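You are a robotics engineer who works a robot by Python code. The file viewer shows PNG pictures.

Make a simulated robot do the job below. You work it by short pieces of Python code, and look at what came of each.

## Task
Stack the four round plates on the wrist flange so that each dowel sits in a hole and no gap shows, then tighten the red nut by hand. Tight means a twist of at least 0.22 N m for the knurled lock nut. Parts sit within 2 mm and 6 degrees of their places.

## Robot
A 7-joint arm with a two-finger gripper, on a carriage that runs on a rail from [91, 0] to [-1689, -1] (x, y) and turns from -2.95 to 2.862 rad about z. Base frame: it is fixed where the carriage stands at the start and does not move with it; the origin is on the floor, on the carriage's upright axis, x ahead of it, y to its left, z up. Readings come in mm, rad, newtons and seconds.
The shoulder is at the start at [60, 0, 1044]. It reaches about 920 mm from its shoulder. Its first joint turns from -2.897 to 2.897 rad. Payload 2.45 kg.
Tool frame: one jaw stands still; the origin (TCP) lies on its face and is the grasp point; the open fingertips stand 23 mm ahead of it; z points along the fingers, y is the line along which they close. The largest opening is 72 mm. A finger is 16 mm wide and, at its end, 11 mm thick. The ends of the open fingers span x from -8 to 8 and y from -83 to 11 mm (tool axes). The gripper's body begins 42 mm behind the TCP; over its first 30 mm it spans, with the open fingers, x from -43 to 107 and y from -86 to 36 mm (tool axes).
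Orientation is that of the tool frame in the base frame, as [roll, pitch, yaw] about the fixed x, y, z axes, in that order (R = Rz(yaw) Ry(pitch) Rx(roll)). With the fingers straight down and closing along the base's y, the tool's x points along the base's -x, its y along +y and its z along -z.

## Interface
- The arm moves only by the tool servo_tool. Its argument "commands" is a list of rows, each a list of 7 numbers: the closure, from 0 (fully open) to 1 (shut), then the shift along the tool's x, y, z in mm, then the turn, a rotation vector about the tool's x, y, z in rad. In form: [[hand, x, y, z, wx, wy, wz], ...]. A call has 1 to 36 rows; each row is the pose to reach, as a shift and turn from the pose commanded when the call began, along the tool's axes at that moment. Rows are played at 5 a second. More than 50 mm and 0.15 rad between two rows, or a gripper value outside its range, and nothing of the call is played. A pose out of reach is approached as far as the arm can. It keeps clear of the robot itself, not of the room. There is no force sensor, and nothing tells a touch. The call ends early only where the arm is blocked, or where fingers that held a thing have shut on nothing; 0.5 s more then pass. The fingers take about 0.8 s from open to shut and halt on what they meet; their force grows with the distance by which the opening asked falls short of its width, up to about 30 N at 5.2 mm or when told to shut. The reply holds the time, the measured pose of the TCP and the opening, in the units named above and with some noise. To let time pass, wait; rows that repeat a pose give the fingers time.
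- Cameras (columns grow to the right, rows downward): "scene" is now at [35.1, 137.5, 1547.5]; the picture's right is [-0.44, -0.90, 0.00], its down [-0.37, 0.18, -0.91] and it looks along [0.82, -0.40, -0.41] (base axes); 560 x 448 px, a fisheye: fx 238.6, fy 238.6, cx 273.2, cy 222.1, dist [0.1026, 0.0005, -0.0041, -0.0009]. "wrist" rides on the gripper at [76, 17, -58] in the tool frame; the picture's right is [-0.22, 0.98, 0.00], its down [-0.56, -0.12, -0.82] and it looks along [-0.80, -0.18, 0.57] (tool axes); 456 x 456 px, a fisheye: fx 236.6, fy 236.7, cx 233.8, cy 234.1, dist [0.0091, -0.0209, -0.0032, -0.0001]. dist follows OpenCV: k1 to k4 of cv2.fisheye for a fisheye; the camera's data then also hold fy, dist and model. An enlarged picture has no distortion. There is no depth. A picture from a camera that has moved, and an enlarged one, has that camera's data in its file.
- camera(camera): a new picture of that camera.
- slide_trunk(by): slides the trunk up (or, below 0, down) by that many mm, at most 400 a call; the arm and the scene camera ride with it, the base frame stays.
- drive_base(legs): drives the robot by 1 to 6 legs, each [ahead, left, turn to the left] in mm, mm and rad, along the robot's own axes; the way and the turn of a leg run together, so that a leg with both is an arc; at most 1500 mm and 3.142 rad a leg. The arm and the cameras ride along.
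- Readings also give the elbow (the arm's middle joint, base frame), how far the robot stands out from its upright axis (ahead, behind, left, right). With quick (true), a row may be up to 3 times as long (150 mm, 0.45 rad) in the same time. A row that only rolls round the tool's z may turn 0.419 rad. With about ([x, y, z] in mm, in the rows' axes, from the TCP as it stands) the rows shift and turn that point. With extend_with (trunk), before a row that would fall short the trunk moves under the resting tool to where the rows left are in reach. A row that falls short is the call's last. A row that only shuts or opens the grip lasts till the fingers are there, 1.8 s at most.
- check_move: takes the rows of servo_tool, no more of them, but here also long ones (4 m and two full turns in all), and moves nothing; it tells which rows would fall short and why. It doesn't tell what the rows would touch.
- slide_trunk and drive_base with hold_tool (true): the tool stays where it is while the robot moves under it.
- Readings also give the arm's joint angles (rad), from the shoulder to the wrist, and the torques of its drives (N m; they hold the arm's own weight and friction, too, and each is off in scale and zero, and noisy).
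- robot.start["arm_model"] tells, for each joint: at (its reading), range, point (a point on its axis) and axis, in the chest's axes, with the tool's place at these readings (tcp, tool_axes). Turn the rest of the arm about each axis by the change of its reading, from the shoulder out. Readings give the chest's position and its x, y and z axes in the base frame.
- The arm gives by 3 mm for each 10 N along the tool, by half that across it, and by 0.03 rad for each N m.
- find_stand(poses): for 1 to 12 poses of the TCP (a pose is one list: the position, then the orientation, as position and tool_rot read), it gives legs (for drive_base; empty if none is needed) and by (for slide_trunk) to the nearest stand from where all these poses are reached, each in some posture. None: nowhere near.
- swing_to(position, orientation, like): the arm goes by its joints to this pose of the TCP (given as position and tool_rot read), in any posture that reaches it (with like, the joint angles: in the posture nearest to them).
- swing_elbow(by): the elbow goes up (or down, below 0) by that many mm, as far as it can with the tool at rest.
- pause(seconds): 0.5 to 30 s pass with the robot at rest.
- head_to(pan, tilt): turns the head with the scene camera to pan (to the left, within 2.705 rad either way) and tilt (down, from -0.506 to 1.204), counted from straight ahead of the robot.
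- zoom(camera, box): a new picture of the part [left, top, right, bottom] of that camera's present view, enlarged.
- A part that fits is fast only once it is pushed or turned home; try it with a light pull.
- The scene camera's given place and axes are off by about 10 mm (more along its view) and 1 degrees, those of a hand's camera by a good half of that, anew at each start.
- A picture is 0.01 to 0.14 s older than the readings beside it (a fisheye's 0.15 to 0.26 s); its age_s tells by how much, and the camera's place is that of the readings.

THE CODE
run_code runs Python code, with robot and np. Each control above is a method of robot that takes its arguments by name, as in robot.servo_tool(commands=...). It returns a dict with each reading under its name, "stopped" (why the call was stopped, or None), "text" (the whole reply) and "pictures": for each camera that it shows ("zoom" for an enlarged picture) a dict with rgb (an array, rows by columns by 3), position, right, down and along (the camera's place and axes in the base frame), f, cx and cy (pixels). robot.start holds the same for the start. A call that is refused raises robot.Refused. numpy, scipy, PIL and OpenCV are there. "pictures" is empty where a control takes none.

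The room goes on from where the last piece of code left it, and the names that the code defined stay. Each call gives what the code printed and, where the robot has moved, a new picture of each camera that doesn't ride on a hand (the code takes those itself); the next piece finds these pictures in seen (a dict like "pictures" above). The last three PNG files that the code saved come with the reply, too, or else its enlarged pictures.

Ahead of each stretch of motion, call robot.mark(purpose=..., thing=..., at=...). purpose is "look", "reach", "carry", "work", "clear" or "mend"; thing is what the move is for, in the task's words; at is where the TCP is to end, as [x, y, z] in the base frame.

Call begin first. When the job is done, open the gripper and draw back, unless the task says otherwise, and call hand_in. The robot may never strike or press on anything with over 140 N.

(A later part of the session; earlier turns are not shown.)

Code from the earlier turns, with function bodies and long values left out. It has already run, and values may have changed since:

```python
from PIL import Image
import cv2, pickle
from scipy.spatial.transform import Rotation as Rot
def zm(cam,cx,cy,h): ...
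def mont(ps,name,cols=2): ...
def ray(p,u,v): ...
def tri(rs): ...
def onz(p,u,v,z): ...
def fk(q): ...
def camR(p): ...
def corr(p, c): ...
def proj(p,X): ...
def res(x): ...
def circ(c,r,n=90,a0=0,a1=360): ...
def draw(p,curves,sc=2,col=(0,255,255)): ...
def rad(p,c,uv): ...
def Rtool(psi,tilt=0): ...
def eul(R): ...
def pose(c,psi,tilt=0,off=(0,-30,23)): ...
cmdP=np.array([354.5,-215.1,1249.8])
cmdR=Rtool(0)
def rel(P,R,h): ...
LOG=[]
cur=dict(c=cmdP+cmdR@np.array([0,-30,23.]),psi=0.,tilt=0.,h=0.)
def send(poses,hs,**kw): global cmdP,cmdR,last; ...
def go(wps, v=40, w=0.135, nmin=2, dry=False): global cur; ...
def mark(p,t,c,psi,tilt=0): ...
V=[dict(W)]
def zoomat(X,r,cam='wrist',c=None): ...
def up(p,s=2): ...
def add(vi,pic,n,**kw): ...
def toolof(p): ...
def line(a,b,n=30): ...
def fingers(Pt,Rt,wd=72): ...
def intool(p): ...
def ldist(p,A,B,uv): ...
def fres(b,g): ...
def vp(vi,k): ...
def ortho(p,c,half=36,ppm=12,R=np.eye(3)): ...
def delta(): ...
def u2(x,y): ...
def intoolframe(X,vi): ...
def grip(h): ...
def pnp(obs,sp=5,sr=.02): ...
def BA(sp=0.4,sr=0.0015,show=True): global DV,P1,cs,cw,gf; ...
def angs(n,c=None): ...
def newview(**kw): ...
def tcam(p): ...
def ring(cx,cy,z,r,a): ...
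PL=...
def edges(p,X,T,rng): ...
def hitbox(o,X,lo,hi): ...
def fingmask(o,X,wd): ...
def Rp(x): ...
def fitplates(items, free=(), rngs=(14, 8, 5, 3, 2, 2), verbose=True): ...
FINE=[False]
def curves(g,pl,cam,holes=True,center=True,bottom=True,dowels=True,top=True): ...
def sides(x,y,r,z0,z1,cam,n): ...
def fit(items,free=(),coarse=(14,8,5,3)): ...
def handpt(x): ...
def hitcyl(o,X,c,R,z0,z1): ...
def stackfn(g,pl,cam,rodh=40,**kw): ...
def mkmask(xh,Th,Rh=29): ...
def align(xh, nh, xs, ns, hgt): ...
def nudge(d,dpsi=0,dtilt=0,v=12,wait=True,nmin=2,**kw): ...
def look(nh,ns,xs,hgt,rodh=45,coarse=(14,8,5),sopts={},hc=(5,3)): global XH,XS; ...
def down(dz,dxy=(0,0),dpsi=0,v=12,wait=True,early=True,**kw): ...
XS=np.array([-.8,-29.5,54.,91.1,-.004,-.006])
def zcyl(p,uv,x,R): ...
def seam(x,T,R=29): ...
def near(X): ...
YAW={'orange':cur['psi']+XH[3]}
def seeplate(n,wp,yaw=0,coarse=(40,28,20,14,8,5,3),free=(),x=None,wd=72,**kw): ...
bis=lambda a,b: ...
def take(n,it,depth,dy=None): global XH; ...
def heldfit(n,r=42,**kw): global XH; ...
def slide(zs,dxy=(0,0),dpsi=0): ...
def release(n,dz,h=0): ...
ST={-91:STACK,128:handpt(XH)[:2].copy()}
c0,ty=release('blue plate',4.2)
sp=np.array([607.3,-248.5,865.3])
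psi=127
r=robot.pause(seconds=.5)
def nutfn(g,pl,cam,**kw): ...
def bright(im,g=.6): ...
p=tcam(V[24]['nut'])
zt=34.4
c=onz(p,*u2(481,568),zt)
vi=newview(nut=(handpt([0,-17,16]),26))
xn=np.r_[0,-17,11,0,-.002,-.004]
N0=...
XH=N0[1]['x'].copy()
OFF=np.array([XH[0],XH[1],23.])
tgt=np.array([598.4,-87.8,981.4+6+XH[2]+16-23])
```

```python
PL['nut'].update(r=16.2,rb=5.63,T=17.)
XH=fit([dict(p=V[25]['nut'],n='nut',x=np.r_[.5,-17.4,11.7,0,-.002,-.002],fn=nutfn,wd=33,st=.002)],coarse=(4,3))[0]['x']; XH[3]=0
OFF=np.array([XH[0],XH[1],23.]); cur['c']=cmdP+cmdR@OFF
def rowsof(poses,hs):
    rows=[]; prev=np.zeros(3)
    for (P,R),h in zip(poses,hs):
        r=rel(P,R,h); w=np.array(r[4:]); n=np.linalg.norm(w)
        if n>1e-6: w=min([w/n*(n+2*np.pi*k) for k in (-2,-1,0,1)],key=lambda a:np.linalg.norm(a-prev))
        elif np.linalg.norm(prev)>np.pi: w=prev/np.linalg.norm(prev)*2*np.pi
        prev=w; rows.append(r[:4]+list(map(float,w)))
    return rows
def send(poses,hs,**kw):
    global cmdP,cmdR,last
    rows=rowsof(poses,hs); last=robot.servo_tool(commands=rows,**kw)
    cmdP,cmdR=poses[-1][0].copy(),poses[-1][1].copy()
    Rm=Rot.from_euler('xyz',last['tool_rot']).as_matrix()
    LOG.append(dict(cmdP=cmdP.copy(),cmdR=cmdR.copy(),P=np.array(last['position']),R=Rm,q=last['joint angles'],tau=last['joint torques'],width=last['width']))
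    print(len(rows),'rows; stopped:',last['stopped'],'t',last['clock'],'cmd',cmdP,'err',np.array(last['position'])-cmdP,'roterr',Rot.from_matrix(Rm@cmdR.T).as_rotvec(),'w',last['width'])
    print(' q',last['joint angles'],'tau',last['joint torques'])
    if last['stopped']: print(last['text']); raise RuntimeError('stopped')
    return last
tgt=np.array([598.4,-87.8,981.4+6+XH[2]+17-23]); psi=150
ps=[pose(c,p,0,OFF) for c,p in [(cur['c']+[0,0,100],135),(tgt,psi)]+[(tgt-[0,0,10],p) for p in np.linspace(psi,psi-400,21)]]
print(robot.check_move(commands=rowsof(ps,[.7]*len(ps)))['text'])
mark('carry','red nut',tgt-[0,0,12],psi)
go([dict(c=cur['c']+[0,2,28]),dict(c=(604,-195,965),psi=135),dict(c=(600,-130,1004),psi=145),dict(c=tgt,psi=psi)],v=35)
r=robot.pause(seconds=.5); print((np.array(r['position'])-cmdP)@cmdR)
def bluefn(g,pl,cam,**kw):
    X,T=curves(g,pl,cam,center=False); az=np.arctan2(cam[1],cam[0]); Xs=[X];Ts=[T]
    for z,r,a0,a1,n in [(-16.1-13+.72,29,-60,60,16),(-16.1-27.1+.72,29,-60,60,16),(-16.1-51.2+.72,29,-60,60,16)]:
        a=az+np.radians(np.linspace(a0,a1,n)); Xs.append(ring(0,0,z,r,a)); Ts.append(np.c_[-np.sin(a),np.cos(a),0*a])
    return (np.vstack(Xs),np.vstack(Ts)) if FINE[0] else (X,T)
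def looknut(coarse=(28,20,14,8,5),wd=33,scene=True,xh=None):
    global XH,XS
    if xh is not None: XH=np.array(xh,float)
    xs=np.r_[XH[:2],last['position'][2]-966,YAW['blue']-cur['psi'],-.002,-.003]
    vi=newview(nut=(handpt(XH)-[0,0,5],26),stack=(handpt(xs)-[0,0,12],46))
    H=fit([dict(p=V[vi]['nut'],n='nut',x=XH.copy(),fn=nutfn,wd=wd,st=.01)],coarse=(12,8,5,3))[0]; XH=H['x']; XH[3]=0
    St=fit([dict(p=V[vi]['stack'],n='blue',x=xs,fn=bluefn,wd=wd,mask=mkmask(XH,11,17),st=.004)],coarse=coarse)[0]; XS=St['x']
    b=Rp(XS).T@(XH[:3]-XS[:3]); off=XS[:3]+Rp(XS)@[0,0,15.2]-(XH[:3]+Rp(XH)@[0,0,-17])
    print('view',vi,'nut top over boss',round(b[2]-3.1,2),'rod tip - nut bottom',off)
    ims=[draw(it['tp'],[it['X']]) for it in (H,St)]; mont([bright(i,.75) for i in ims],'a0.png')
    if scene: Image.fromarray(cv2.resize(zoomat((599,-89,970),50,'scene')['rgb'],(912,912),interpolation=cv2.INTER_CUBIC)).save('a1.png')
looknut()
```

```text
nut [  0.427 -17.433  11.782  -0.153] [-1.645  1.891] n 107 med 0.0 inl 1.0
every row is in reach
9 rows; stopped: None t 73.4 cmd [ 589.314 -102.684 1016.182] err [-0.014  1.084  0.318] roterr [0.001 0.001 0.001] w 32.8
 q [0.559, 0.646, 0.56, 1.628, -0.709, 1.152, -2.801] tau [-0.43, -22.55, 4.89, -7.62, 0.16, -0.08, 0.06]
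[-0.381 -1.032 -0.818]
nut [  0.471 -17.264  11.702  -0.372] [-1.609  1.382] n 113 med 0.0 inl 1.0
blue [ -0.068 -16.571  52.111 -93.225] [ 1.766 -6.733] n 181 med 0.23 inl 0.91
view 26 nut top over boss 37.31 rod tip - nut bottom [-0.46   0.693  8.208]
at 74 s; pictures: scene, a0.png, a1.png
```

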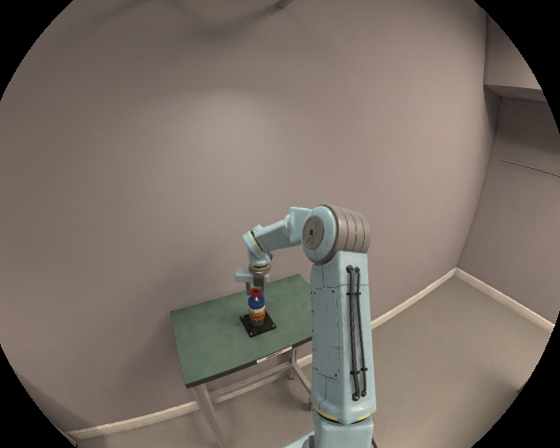

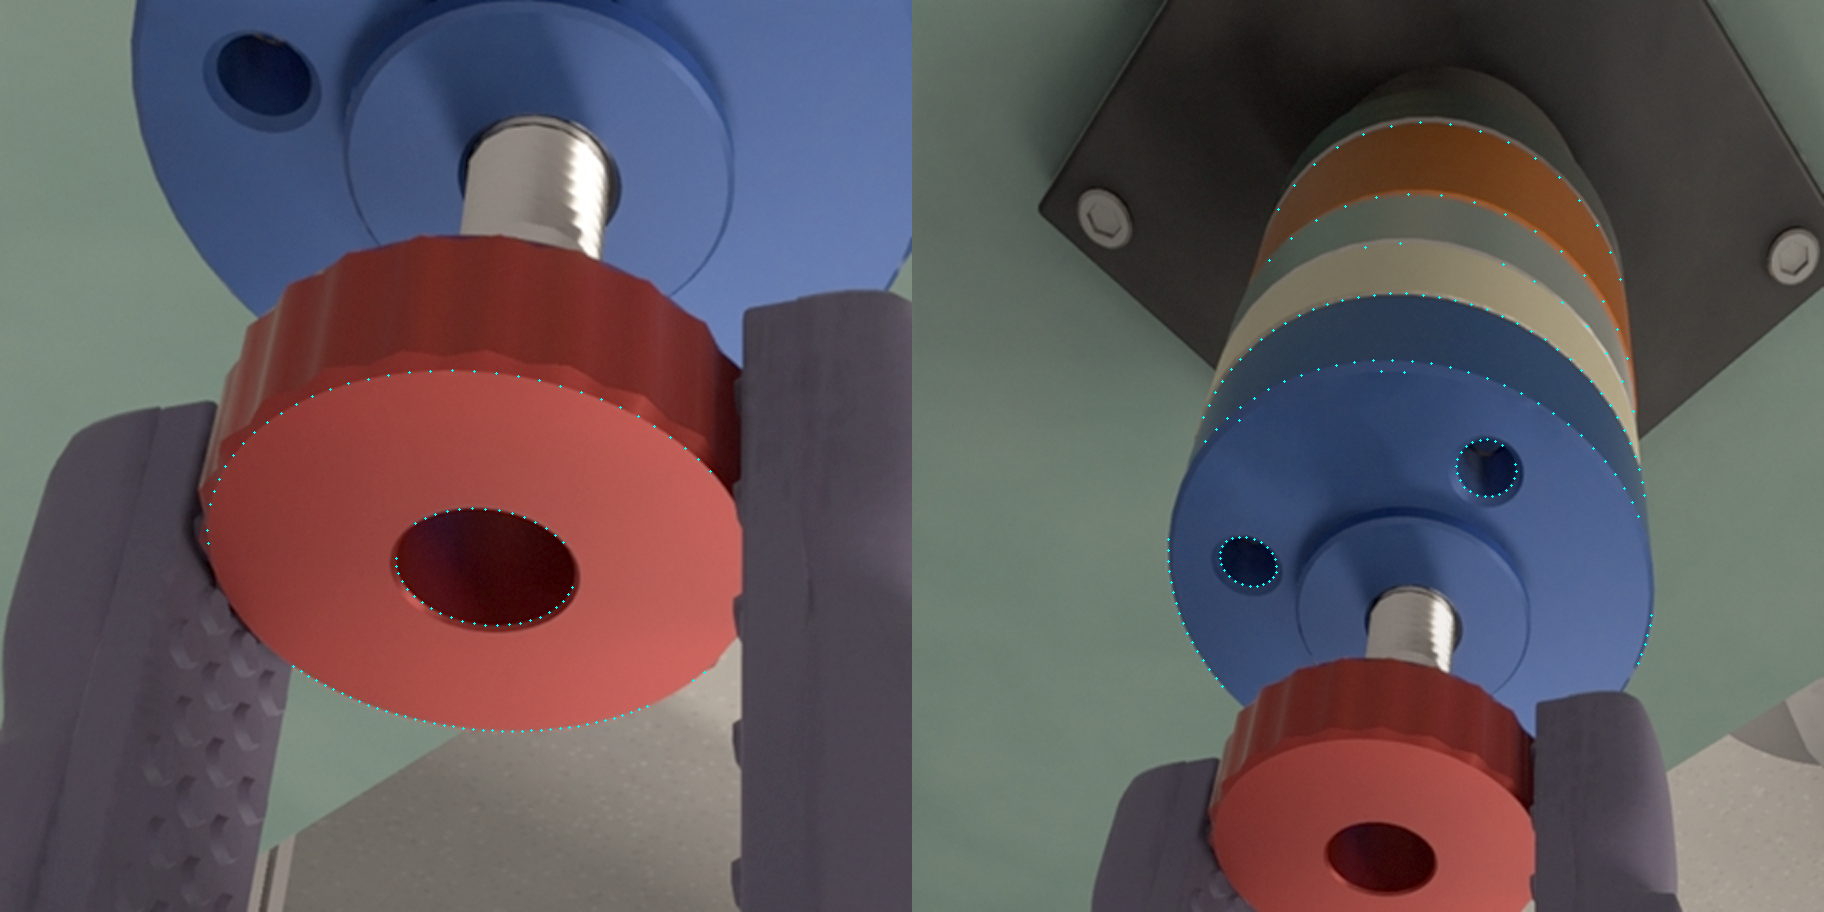

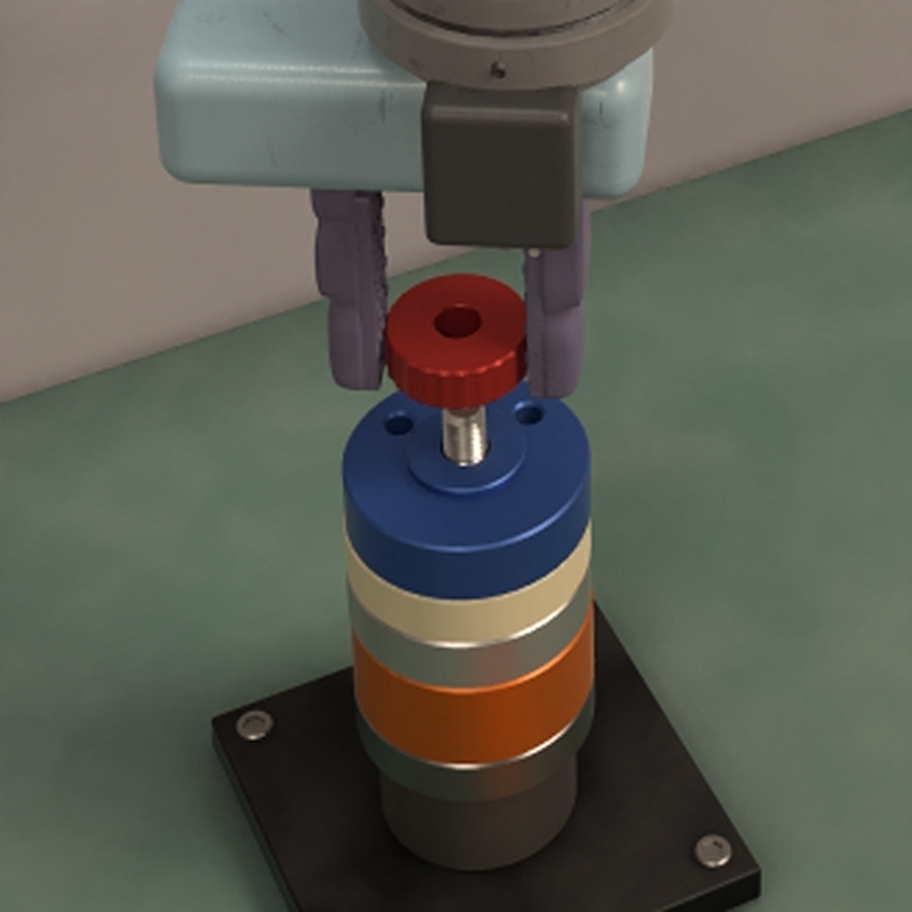

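```python
slide([2.5,5.5,8,10.5,12.5],(-.65,.2))
looknut(coarse=(20,14,8,5))
```

```text
5 rows; stopped: None t 75.1 cmd [ 588.651 -102.533 1003.682] err [-0.851 -1.167 -0.082] roterr [0.001 0.001 0.001] w 32.8
 q [0.557, 0.66, 0.553, 1.646, -0.709, 1.115, -2.779] tau [0.42, -22.29, 5.13, -7.3, 0.15, -0.03, 0.02]
  settled err [-0.851 -1.167  0.118] tau [-0.21, -22.93, 4.82, -7.03, 0.06, -0.19, 0.05] w 32.8
nut [    0.655   -17.209    11.623 -1087.25 ] [-1.696  6.546] n 114 med 0.02 inl 1.0
blue [  0.61  -17.534  38.646 -93.227] [ 2.693 -5.955] n 186 med 0.24 inl 0.92
view 27 nut top over boss 23.92 rod tip - nut bottom [-0.066 -0.313 -5.176]
at 76 s; pictures: scene, a0.png, a1.png
```

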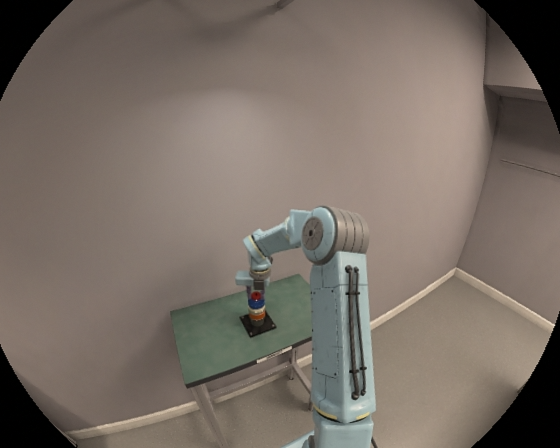

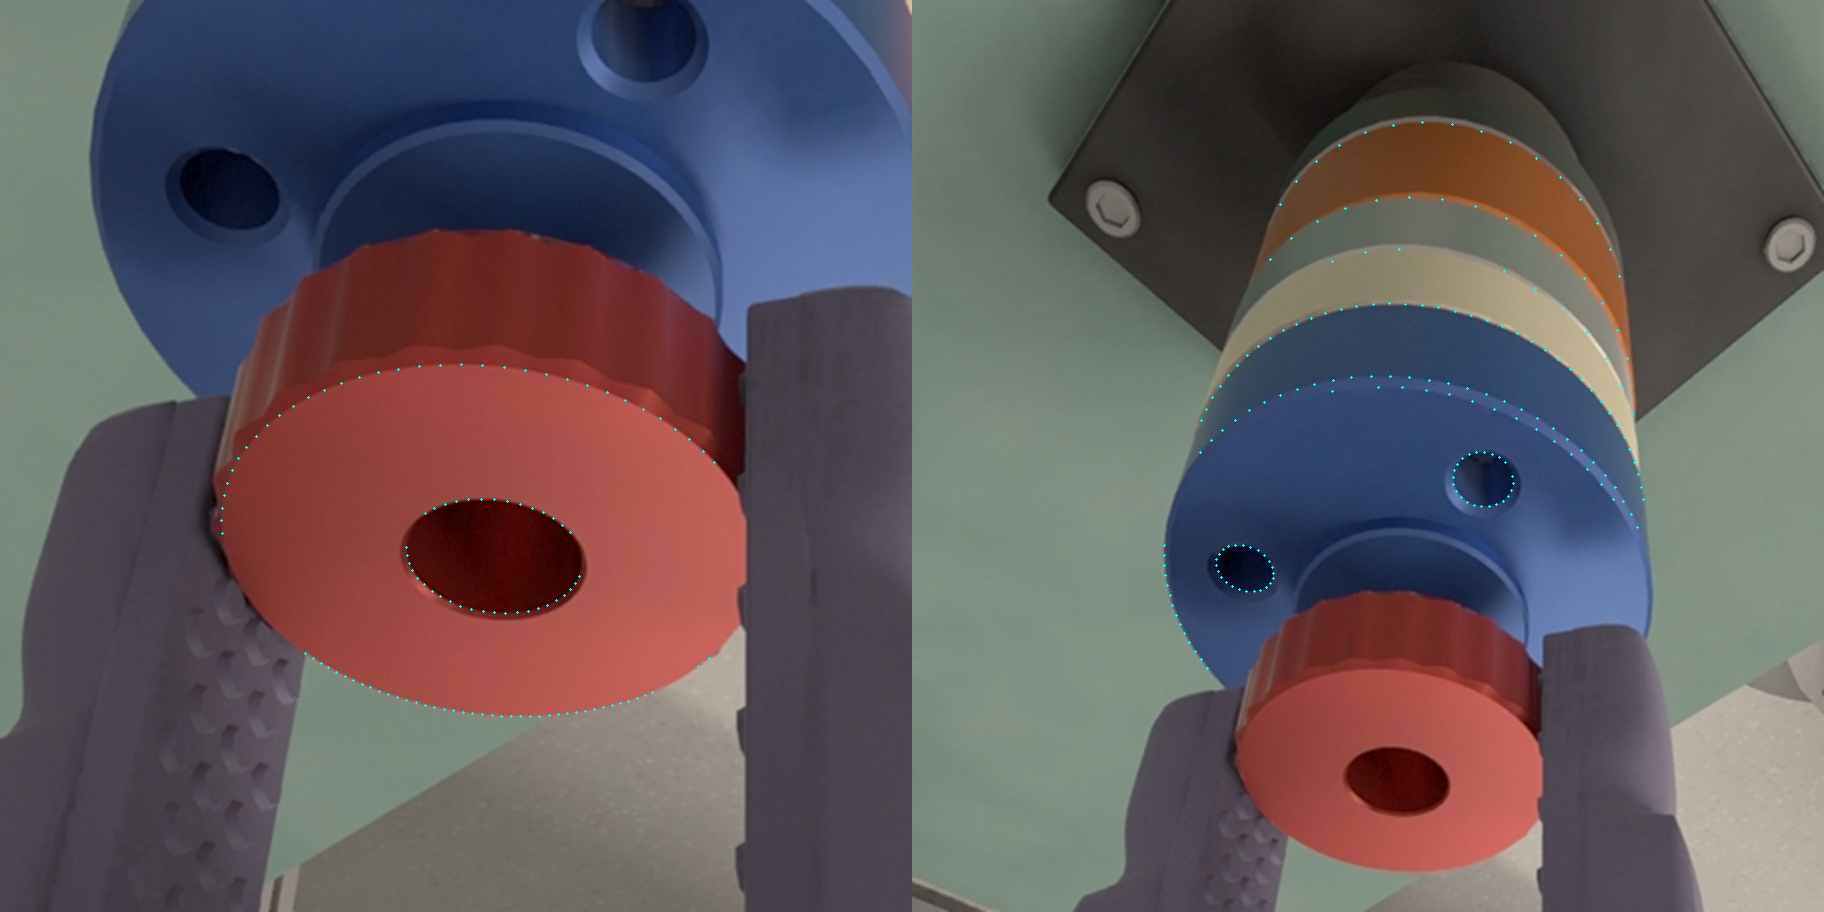

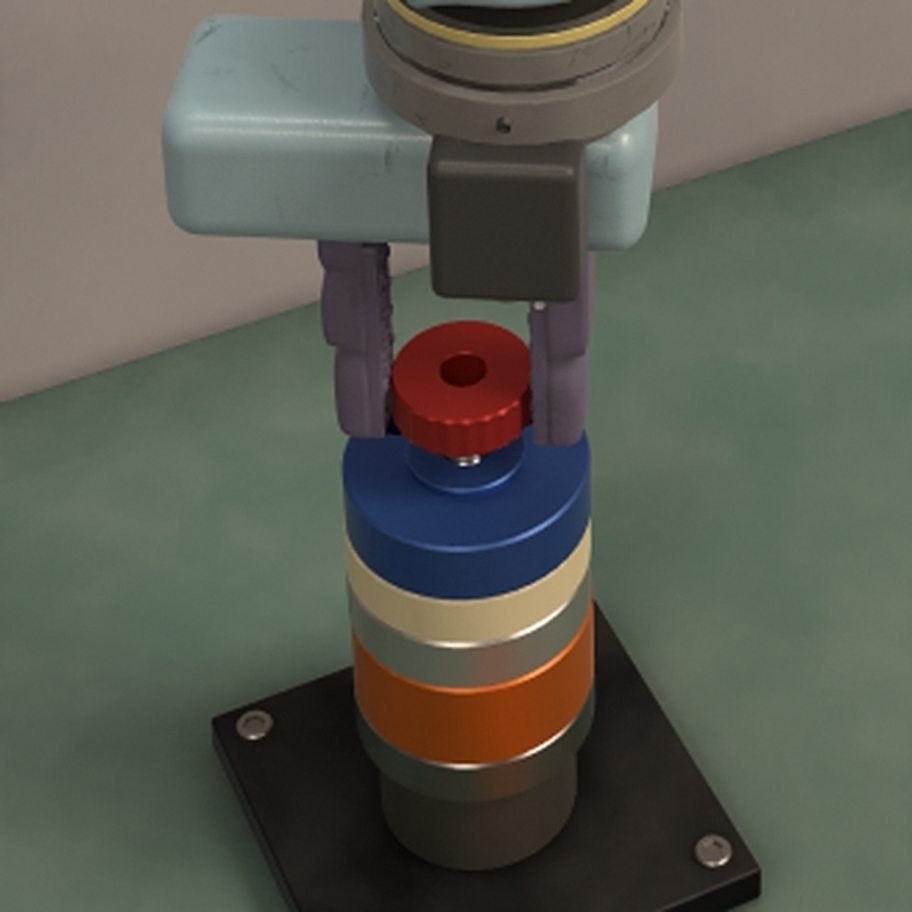

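```python
mark('work','red nut',cur['c']-[0,0,5],cur['psi'])
slide([1.7,3.4,5],(0,0))
looknut(coarse=(20,14,8,5))
```

```text
3 rows; stopped: None t 76.5 cmd [ 588.651 -102.533  998.682] err [-1.451 -0.667  3.718] roterr [ 0.001 -0.002  0.001] w 32.8
 q [0.555, 0.665, 0.553, 1.646, -0.71, 1.112, -2.775] tau [-1.91, -17.47, 4.5, -4.78, 0.26, -0.45, 0.12]
  settled err [-1.451 -0.667  3.718] tau [-1.58, -18.21, 4.76, -4.57, 0.34, -0.33, 0.06] w 32.8
nut [  0.839 -17.162  11.853  -3.745] [-1.668 -2.952] n 113 med 0.0 inl 1.0
blue [  0.396 -17.248  37.37  -93.303] [ 1.822 -7.511] n 183 med 0.24 inl 0.96
view 28 nut top over boss 22.42 rod tip - nut bottom [-0.278 -0.087 -6.683]
at 77 s; pictures: scene, a0.png, a1.png
```

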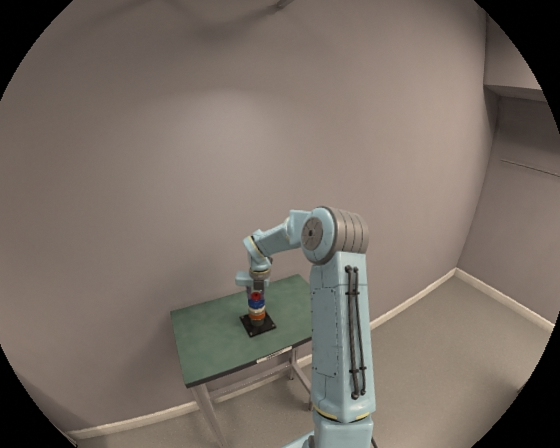

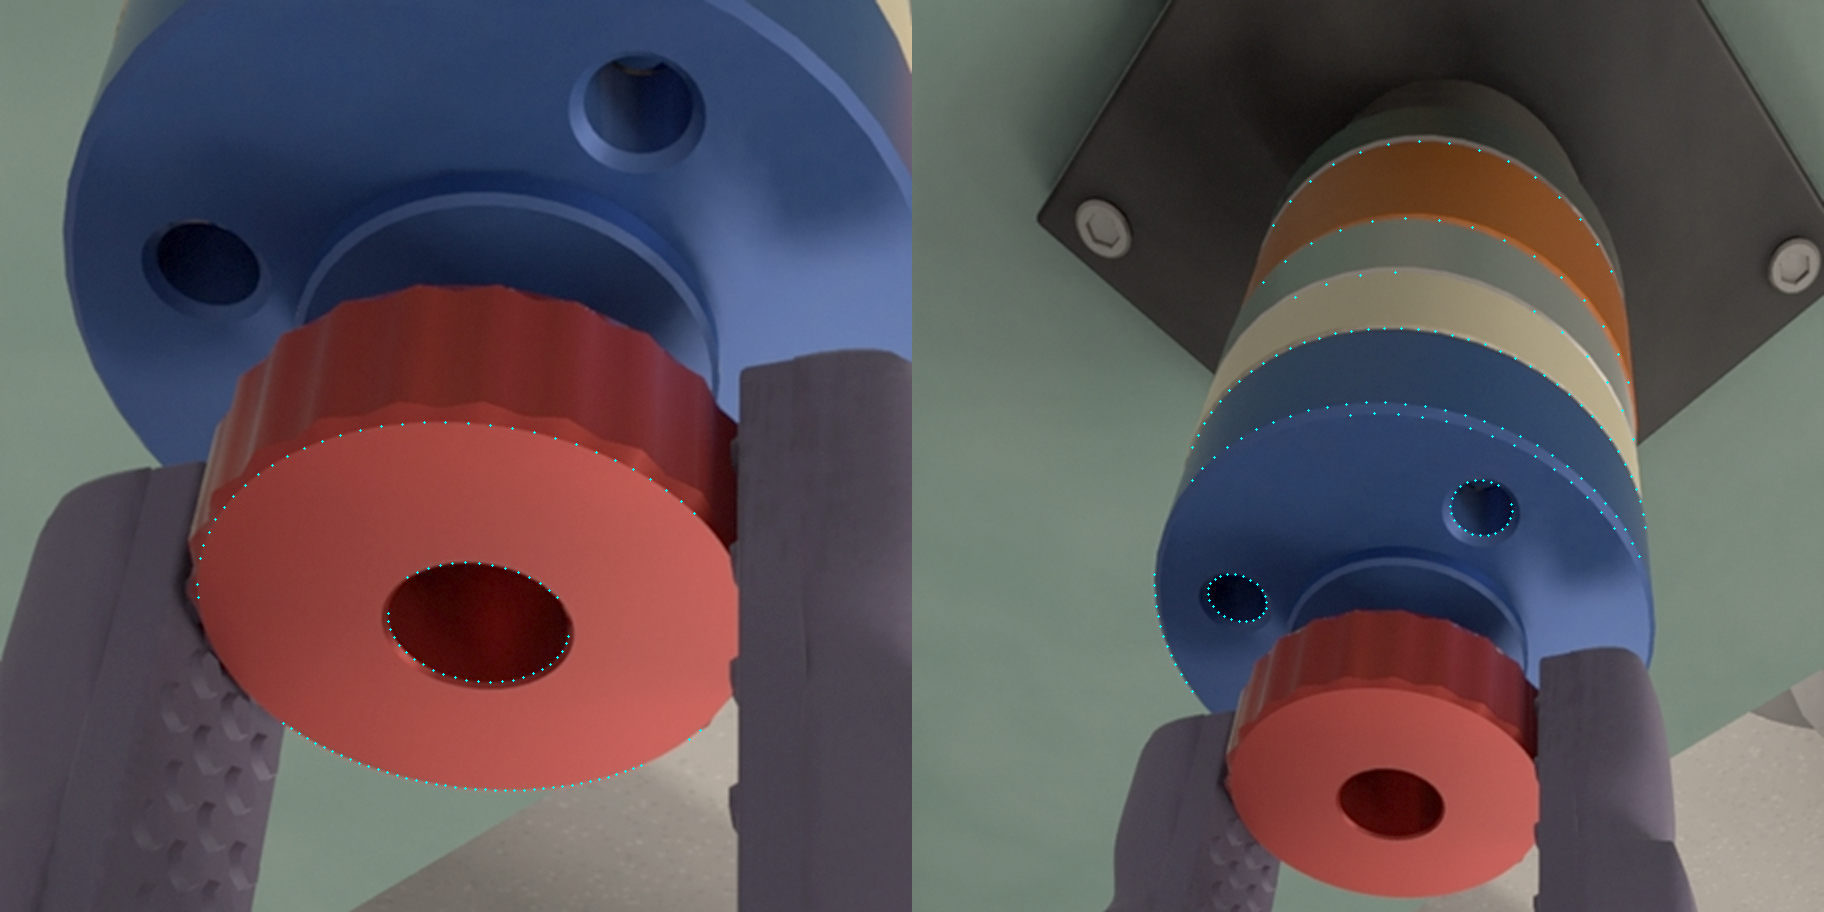

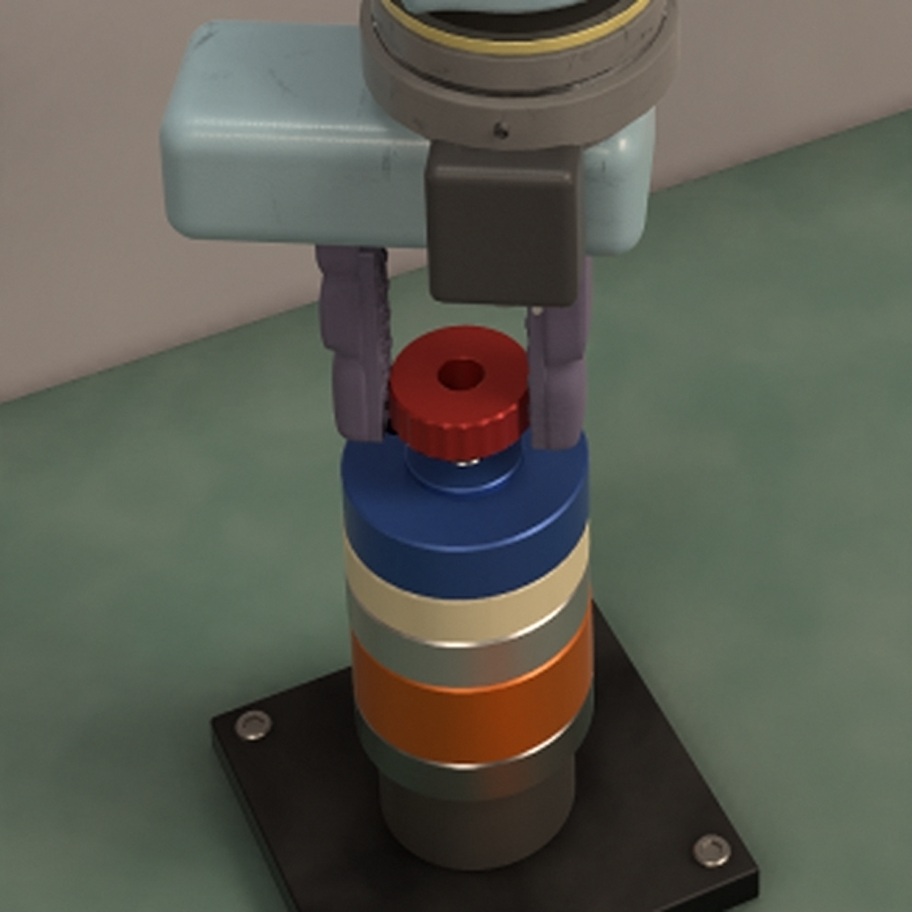

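```python
OFF=np.array([2.6,-16.4,23.]); cur['c']=cmdP+cmdR@OFF; print(cur); CN=np.array([597.9,-89.8])
def rowsabout(sts):
    # sts: list of (c, psi, h) for the point OFF
    global cmdP,cmdR,last
    rows=[[float(h)]+list(map(float,cmdR.T@(np.array(c)-cur['c'])))+[0.,0.,float(np.radians(cur['psi']-p))] for c,p,h in sts]
    last=robot.servo_tool(commands=rows,about=list(map(float,OFF)))
    c,p,h=sts[-1]; cur.update(c=np.array(c,float),psi=p,h=h); cmdP,cmdR=pose(c,p,0,OFF)
    Rm=Rot.from_euler('xyz',last['tool_rot']).as_matrix()
    print(len(rows),'rows; stopped:',last['stopped'],'t',last['clock'],'psi',round(p,1),'cmd',cmdP,'err',np.array(last['position'])-cmdP,'roterr',Rot.from_matrix(Rm@cmdR.T).as_rotvec(),'w',last['width'])
    print(' q',last['joint angles'],'tau',last['joint torques'])
    if last['stopped']: print(last['text']); raise RuntimeError('stopped')
def ramp(total,step,k=2.5):
    n=1
    while True:
        i=np.arange(n); wt=np.minimum(1,np.minimum(i+1,n-i)/k)
        if wt.sum()*step>=abs(total): return np.cumsum(wt)/wt.sum()*total
        n+=1
def turn(deg,z=None,step=15):
    c=np.r_[CN,cur['c'][2] if z is None else z]; mark('work','red nut',c,cur['psi']-deg)
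    rowsabout([(c,cur['psi']-a,cur['h']) for a in ramp(deg,step)])
turn(365)
r=robot.pause(seconds=.5); print(np.array(r['position'])-cmdP,r['joint torques'])
looknut(coarse=(20,14,8,5))
```

```text
{'c': array([599.102, -89.63 , 975.682]), 'psi': 150, 'tilt': 0, 'h': 0.7}
Traceback (most recent call last):
  File "code46", line 22, in <module>
    turn(365)
    ~~~~^^^^^
  File "code46", line 21, in turn
    rowsabout([(c,cur['psi']-a,cur['h']) for a in ramp(deg,step)])
    ~~~~~~~~~^^^^^^^^^^^^^^^^^^^^^^^^^^^^^^^^^^^^^^^^^^^^^^^^^^^^^
  File "code46", line 7, in rowsabout
    last=robot.servo_tool(commands=rows,about=list(map(float,OFF)))
Refused: row 2 steps farther than a row can; nothing moved
at 77 s; pictures: scene
```

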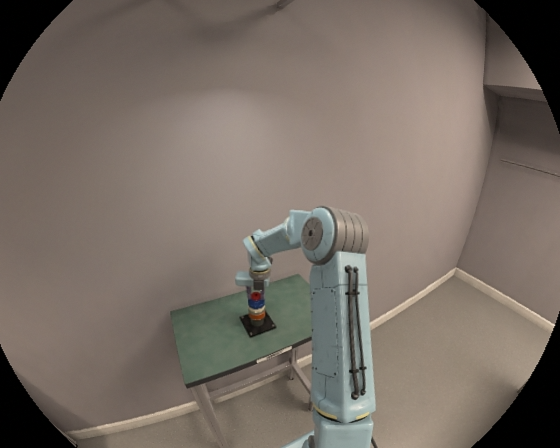

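```python
def turn(deg,z=None,step=8.45):
    z0=cur['c'][2]; z=z0 if z is None else z; mark('work','red nut',np.r_[CN,z],cur['psi']-deg)
    rowsabout([(np.r_[CN,z0+(z-z0)*a/deg],cur['psi']-a,cur['h']) for a in ramp(deg,step,1.6)])
turn(182)
assert abs(last['joint torques'][6])<.5
turn(182)
r=robot.pause(seconds=.5); print(np.array(r['position'])-cmdP,r['joint torques'])
looknut(coarse=(20,14,8,5))
```

```text
23 rows; stopped: None t 82.2 psi -32.0 cmd [608.796 -77.27  998.682] err [0.004 0.27  2.818] roterr [-0.006 -0.002 -0.   ] w 32.8
 q [-0.024, 0.648, -0.25, 1.583, -0.113, 1.089, -0.019] tau [0.43, -20.59, -0.27, -5.21, 0.02, -0.25, 0.04]
23 rows; stopped: None t 87.2 psi -214.0 cmd [ 586.574 -101.942  998.682] err [0.126 0.942 2.118] roterr [ 0.002 -0.007  0.   ] w 32.8
 q [-0.473, 0.902, -1.14, 1.658, 0.49, 1.395, 2.445] tau [0.88, -20.17, -6.0, -2.54, -0.64, 0.06, 0.08]
[0.126 0.942 2.118] [0.85, -20.49, -5.97, -2.41, -0.42, -0.03, 0.01]
nut [  2.816 -16.421  10.408  -0.101] [  2.956 -21.528] n 83 med 0.24 inl 0.75
blue [  0.402 -17.221  35.653 270.647] [ 0.106 -8.1  ] n 183 med 0.26 inl 0.93
view 29 nut top over boss 22.16 rod tip - nut bottom [-1.925 -0.747 -6.951]
at 88 s; pictures: scene, a0.png, a1.png
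```

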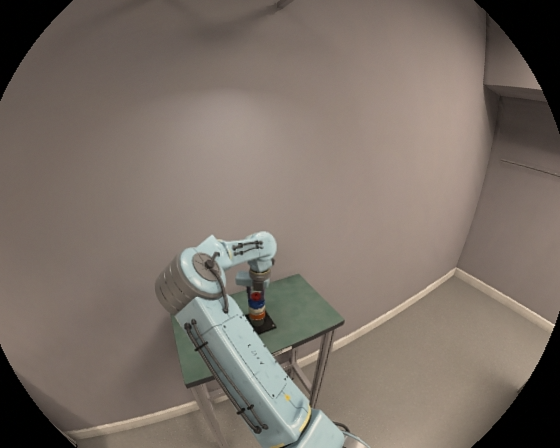

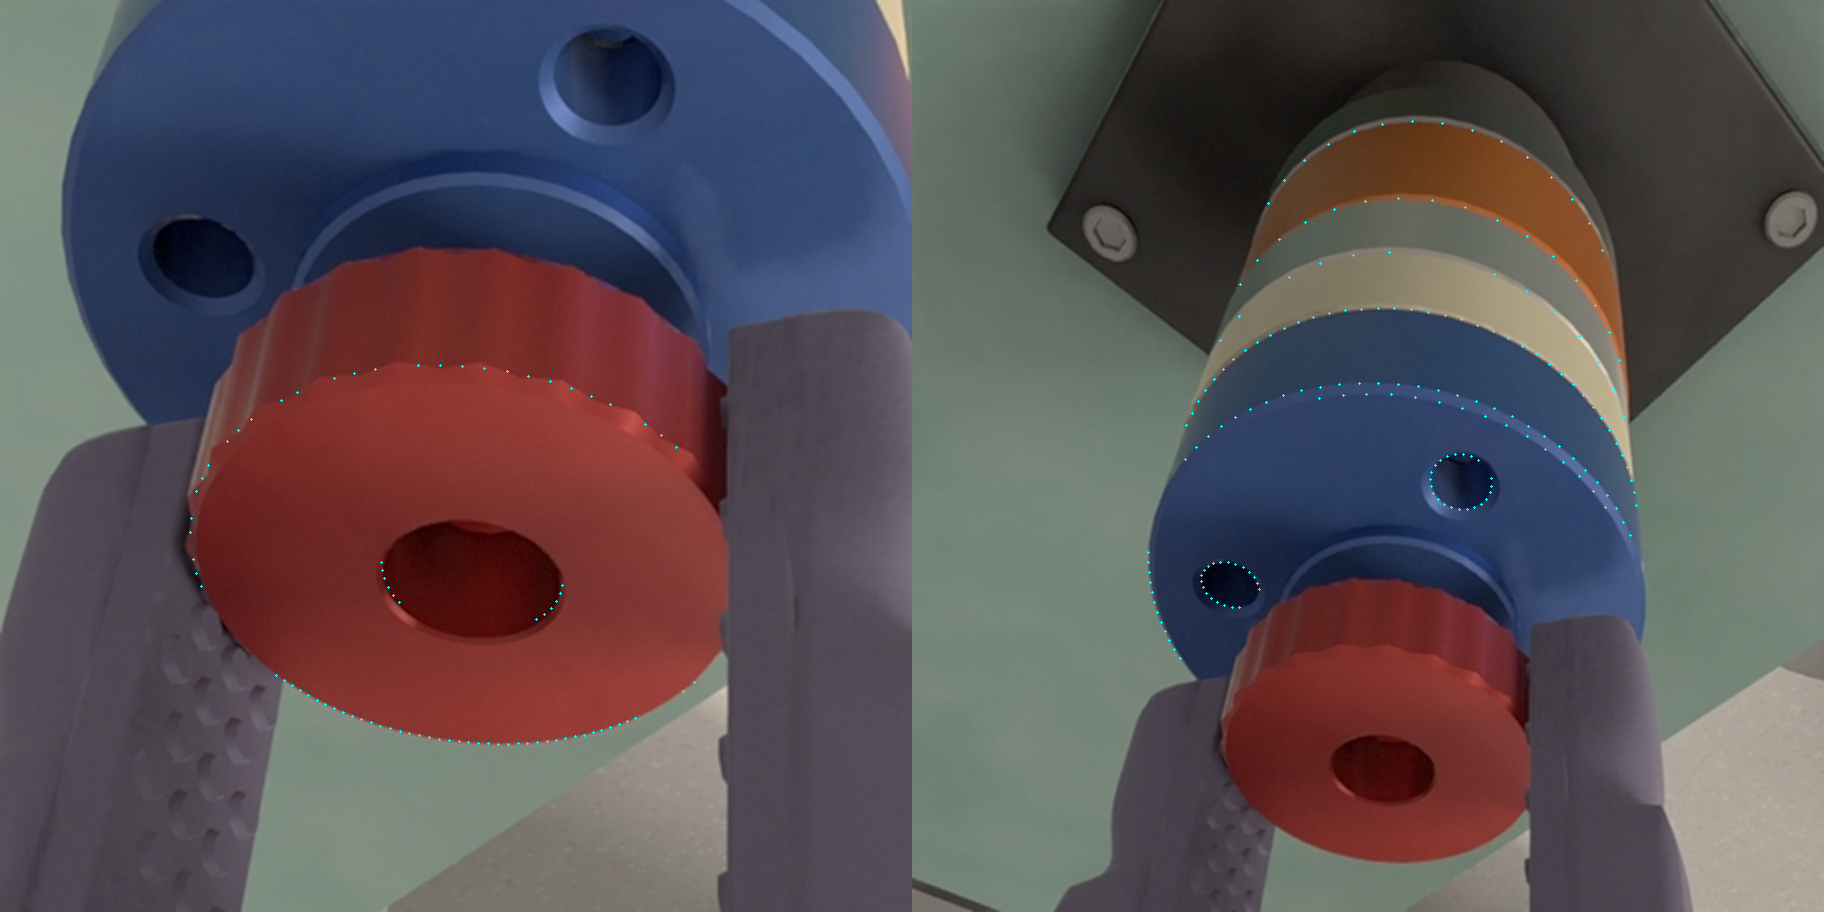

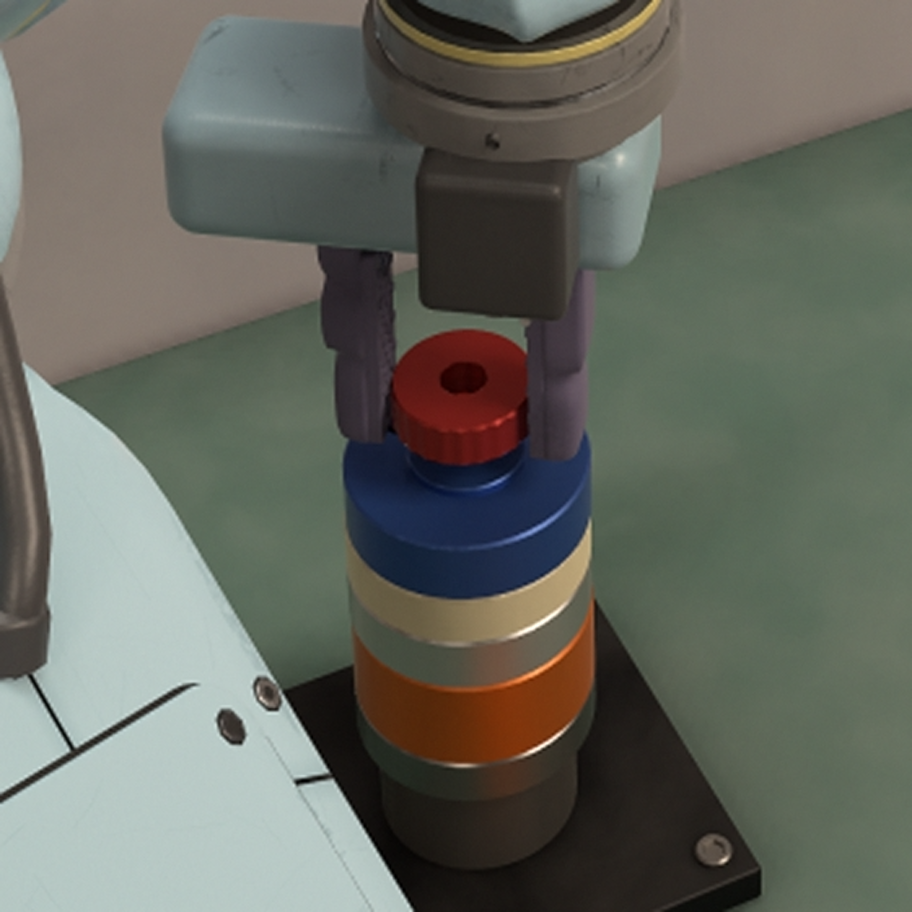

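```python
def nutfn(g,pl,cam,**kw):
    az=np.arctan2(cam[1],cam[0]); out=[]
    for z,r,a0,a1,n in [(0,pl['r'],135,225,40),(0,pl['rb'],-50,50,14),(-.3,pl['rb']-.3,90,270,24)]+([(0,pl['r'],-120,120,60)] if FINE[0] else []):
        a=az+np.radians(np.linspace(a0,a1,n)); out.append((ring(0,0,z,r,a),np.c_[-np.sin(a),np.cos(a),0*a]))
    return np.vstack([o[0] for o in out]),np.vstack([o[1] for o in out])
XH=fit([dict(p=V[29]['nut'],n='nut',x=np.r_[.7,-17.2,11.7,0,0,-.004],fn=nutfn,wd=33,st=.004)],coarse=(4,3))[0]['x']; XH[3]=0; print(XS[2]-XH[2]-3.1)
def rewind(deg=360):
    mark('reach','red nut',cur['c'],cur['psi']+deg)
    P=cmdP.copy(); R=cmdR.copy(); ty=R[:,1]; p1=cur['psi']+deg; P1_,R1=pose(cur['c'],p1,0,OFF); t1=R1[:,1]
    ps=[(P,R),(P+7*ty,R),(P+19*ty,R)]+[(P+19*ty,Rtool(cur['psi']+a)) for a in ramp(deg,22.5)]+[(P1_+11*t1,R1),(P1_+3.5*t1,R1),(P1_+.3*t1,R1),(P1_+.3*t1,R1)]
    hs=[.35,.05,.05]+[.05]*(len(ps)-7)+[.1,.25,.4,.7]
    send(ps,hs); cur.update(c=cmdP+cmdR@OFF,psi=p1,h=.7)
rewind()
looknut(coarse=(20,14,8,5),xh=[.6,-17.2,9.7,0,0,-.004])
```

```text
nut [    0.886   -17.239    11.626 -6120.405] [-3.527 -4.78 ] n 96 med 0.0 inl 1.0
20.926240676078358
25 rows; stopped: None t 93.5 cmd [ 586.406 -102.191  998.682] err [0.394 0.691 1.318] roterr [ 0.    -0.     0.002] w 32.8
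 q [0.548, 0.66, 0.539, 1.658, -0.7, 1.096, -2.707] tau [-0.12, -22.46, 4.05, -6.94, -0.06, -0.03, 0.09]
nut [       1.565      -17.735       10.233 -3846239.883] [ 0.143 -3.524] n 111 med 0.25 inl 1.0
blue [  1.243 -17.794  34.187 -89.568] [ 4.87 -5.8 ] n 186 med 0.25 inl 0.94
view 30 nut top over boss 20.86 rod tip - nut bottom [-0.173  0.018 -8.245]
at 94 s; pictures: scene, a0.png, a1.png
```

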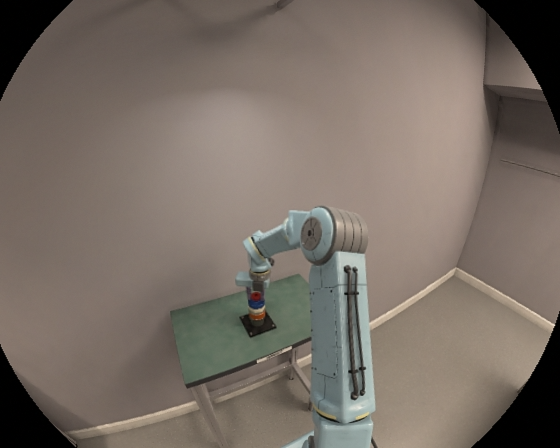

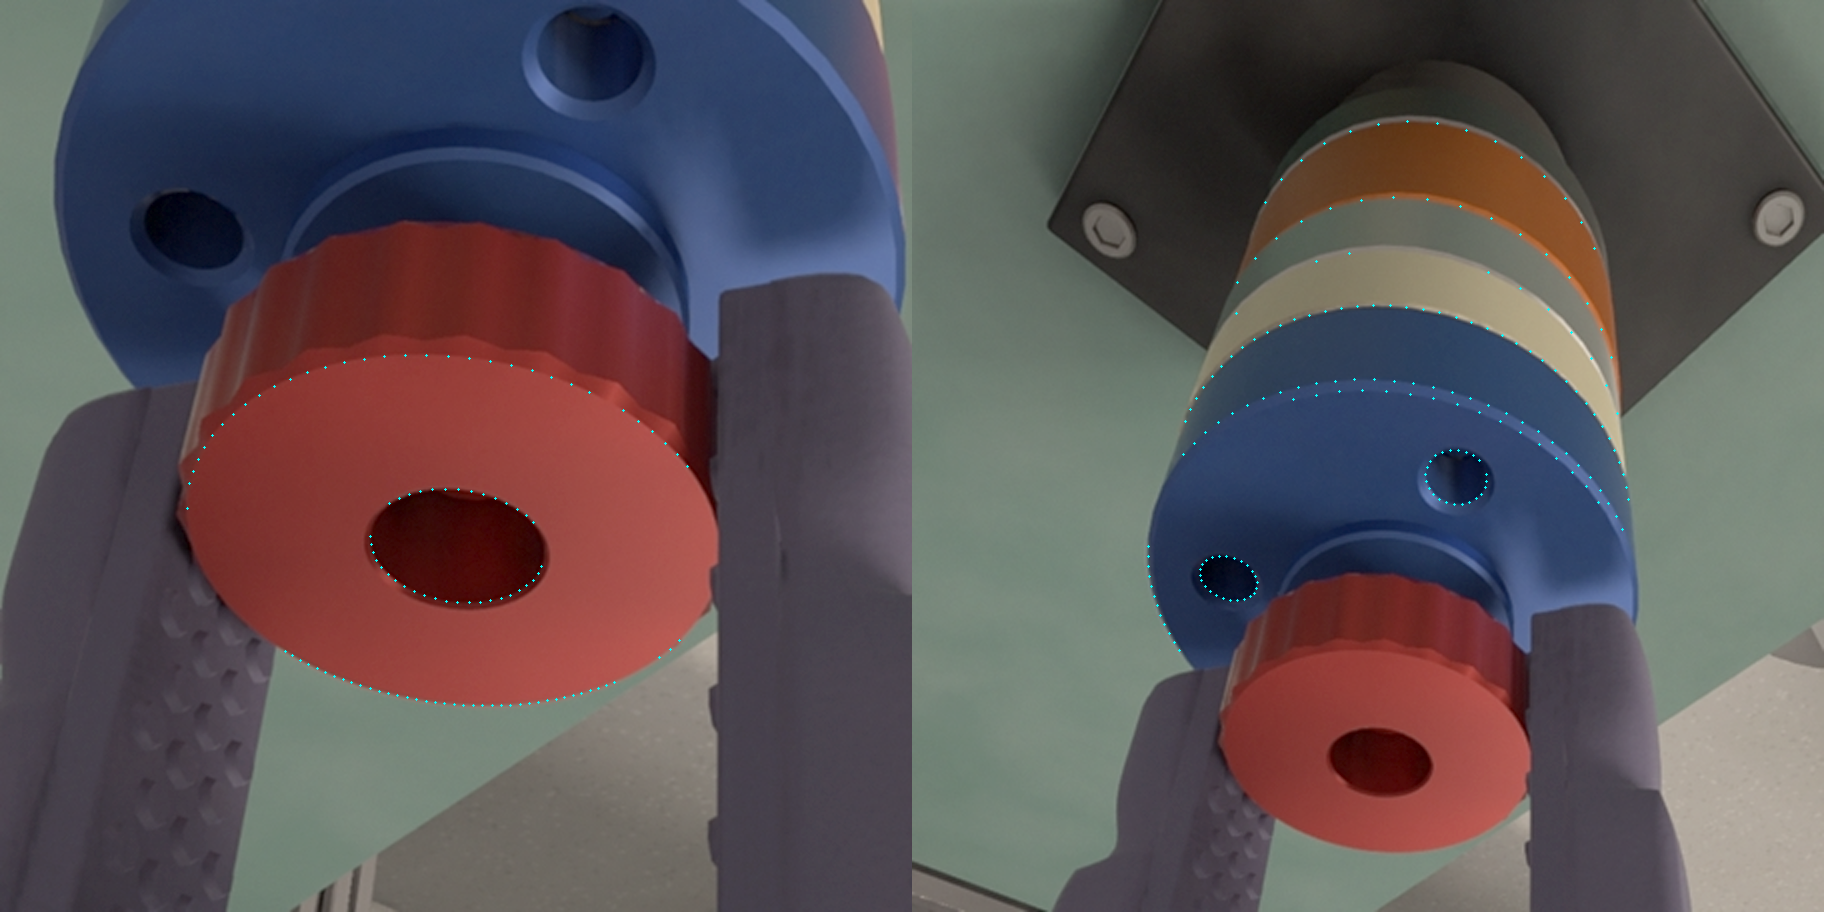

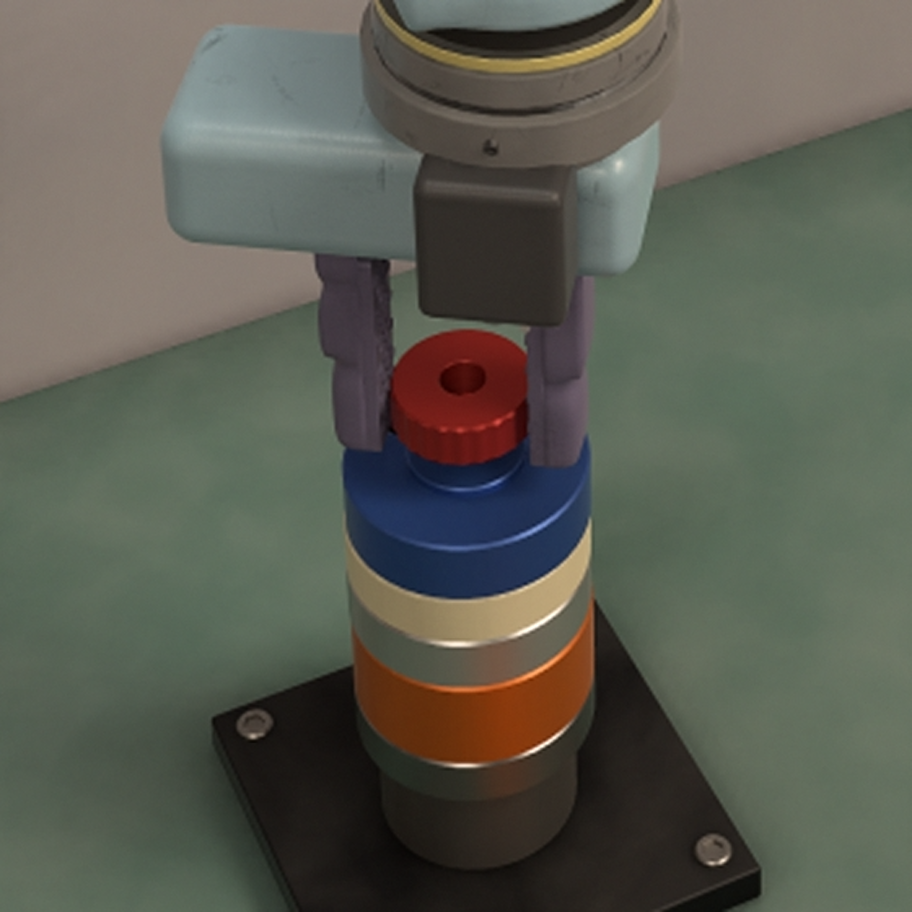

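```python
turn(180,cur['c'][2]-.3)
assert abs(last['joint torques'][6]-.06)<.15
turn(180,cur['c'][2]-.75)
r=robot.pause(seconds=.5); print(np.array(r['position'])-cmdP,r['joint torques'])
looknut(coarse=(20,14,8,5))
```

```text
23 rows; stopped: None t 98.6 psi -34.0 cmd [609.226 -77.658 998.382] err [ 0.774  0.258 -0.382] roterr [ 0.    -0.003 -0.001] w 32.8
 q [-0.023, 0.653, -0.25, 1.58, -0.105, 1.089, 0.009] tau [-0.61, -23.4, -0.25, -5.86, 0.05, 0.43, 0.12]
23 rows; stopped: None t 103.6 psi -214.0 cmd [ 586.574 -101.942  997.632] err [-0.074 -0.558 -0.132] roterr [-0.     0.    -0.002] w 32.8
 q [-0.475, 0.906, -1.136, 1.66, 0.489, 1.391, 2.452] tau [-0.7, -21.92, -6.8, -3.86, -0.05, 0.33, 0.05]
[-0.074 -0.558 -0.132] [-0.43, -22.72, -6.59, -4.68, 0.03, 0.05, -0.01]
nut [    1.672   -17.159    10.072 -3596.367] [-0.108 -0.707] n 95 med 0.0 inl 1.0
blue [  1.283 -17.298  32.655 270.956] [ 5.451 -4.261] n 187 med 0.25 inl 0.94
view 31 nut top over boss 19.48 rod tip - nut bottom [-0.312 -0.058 -9.617]
at 104 s; pictures: scene, a0.png, a1.png
```

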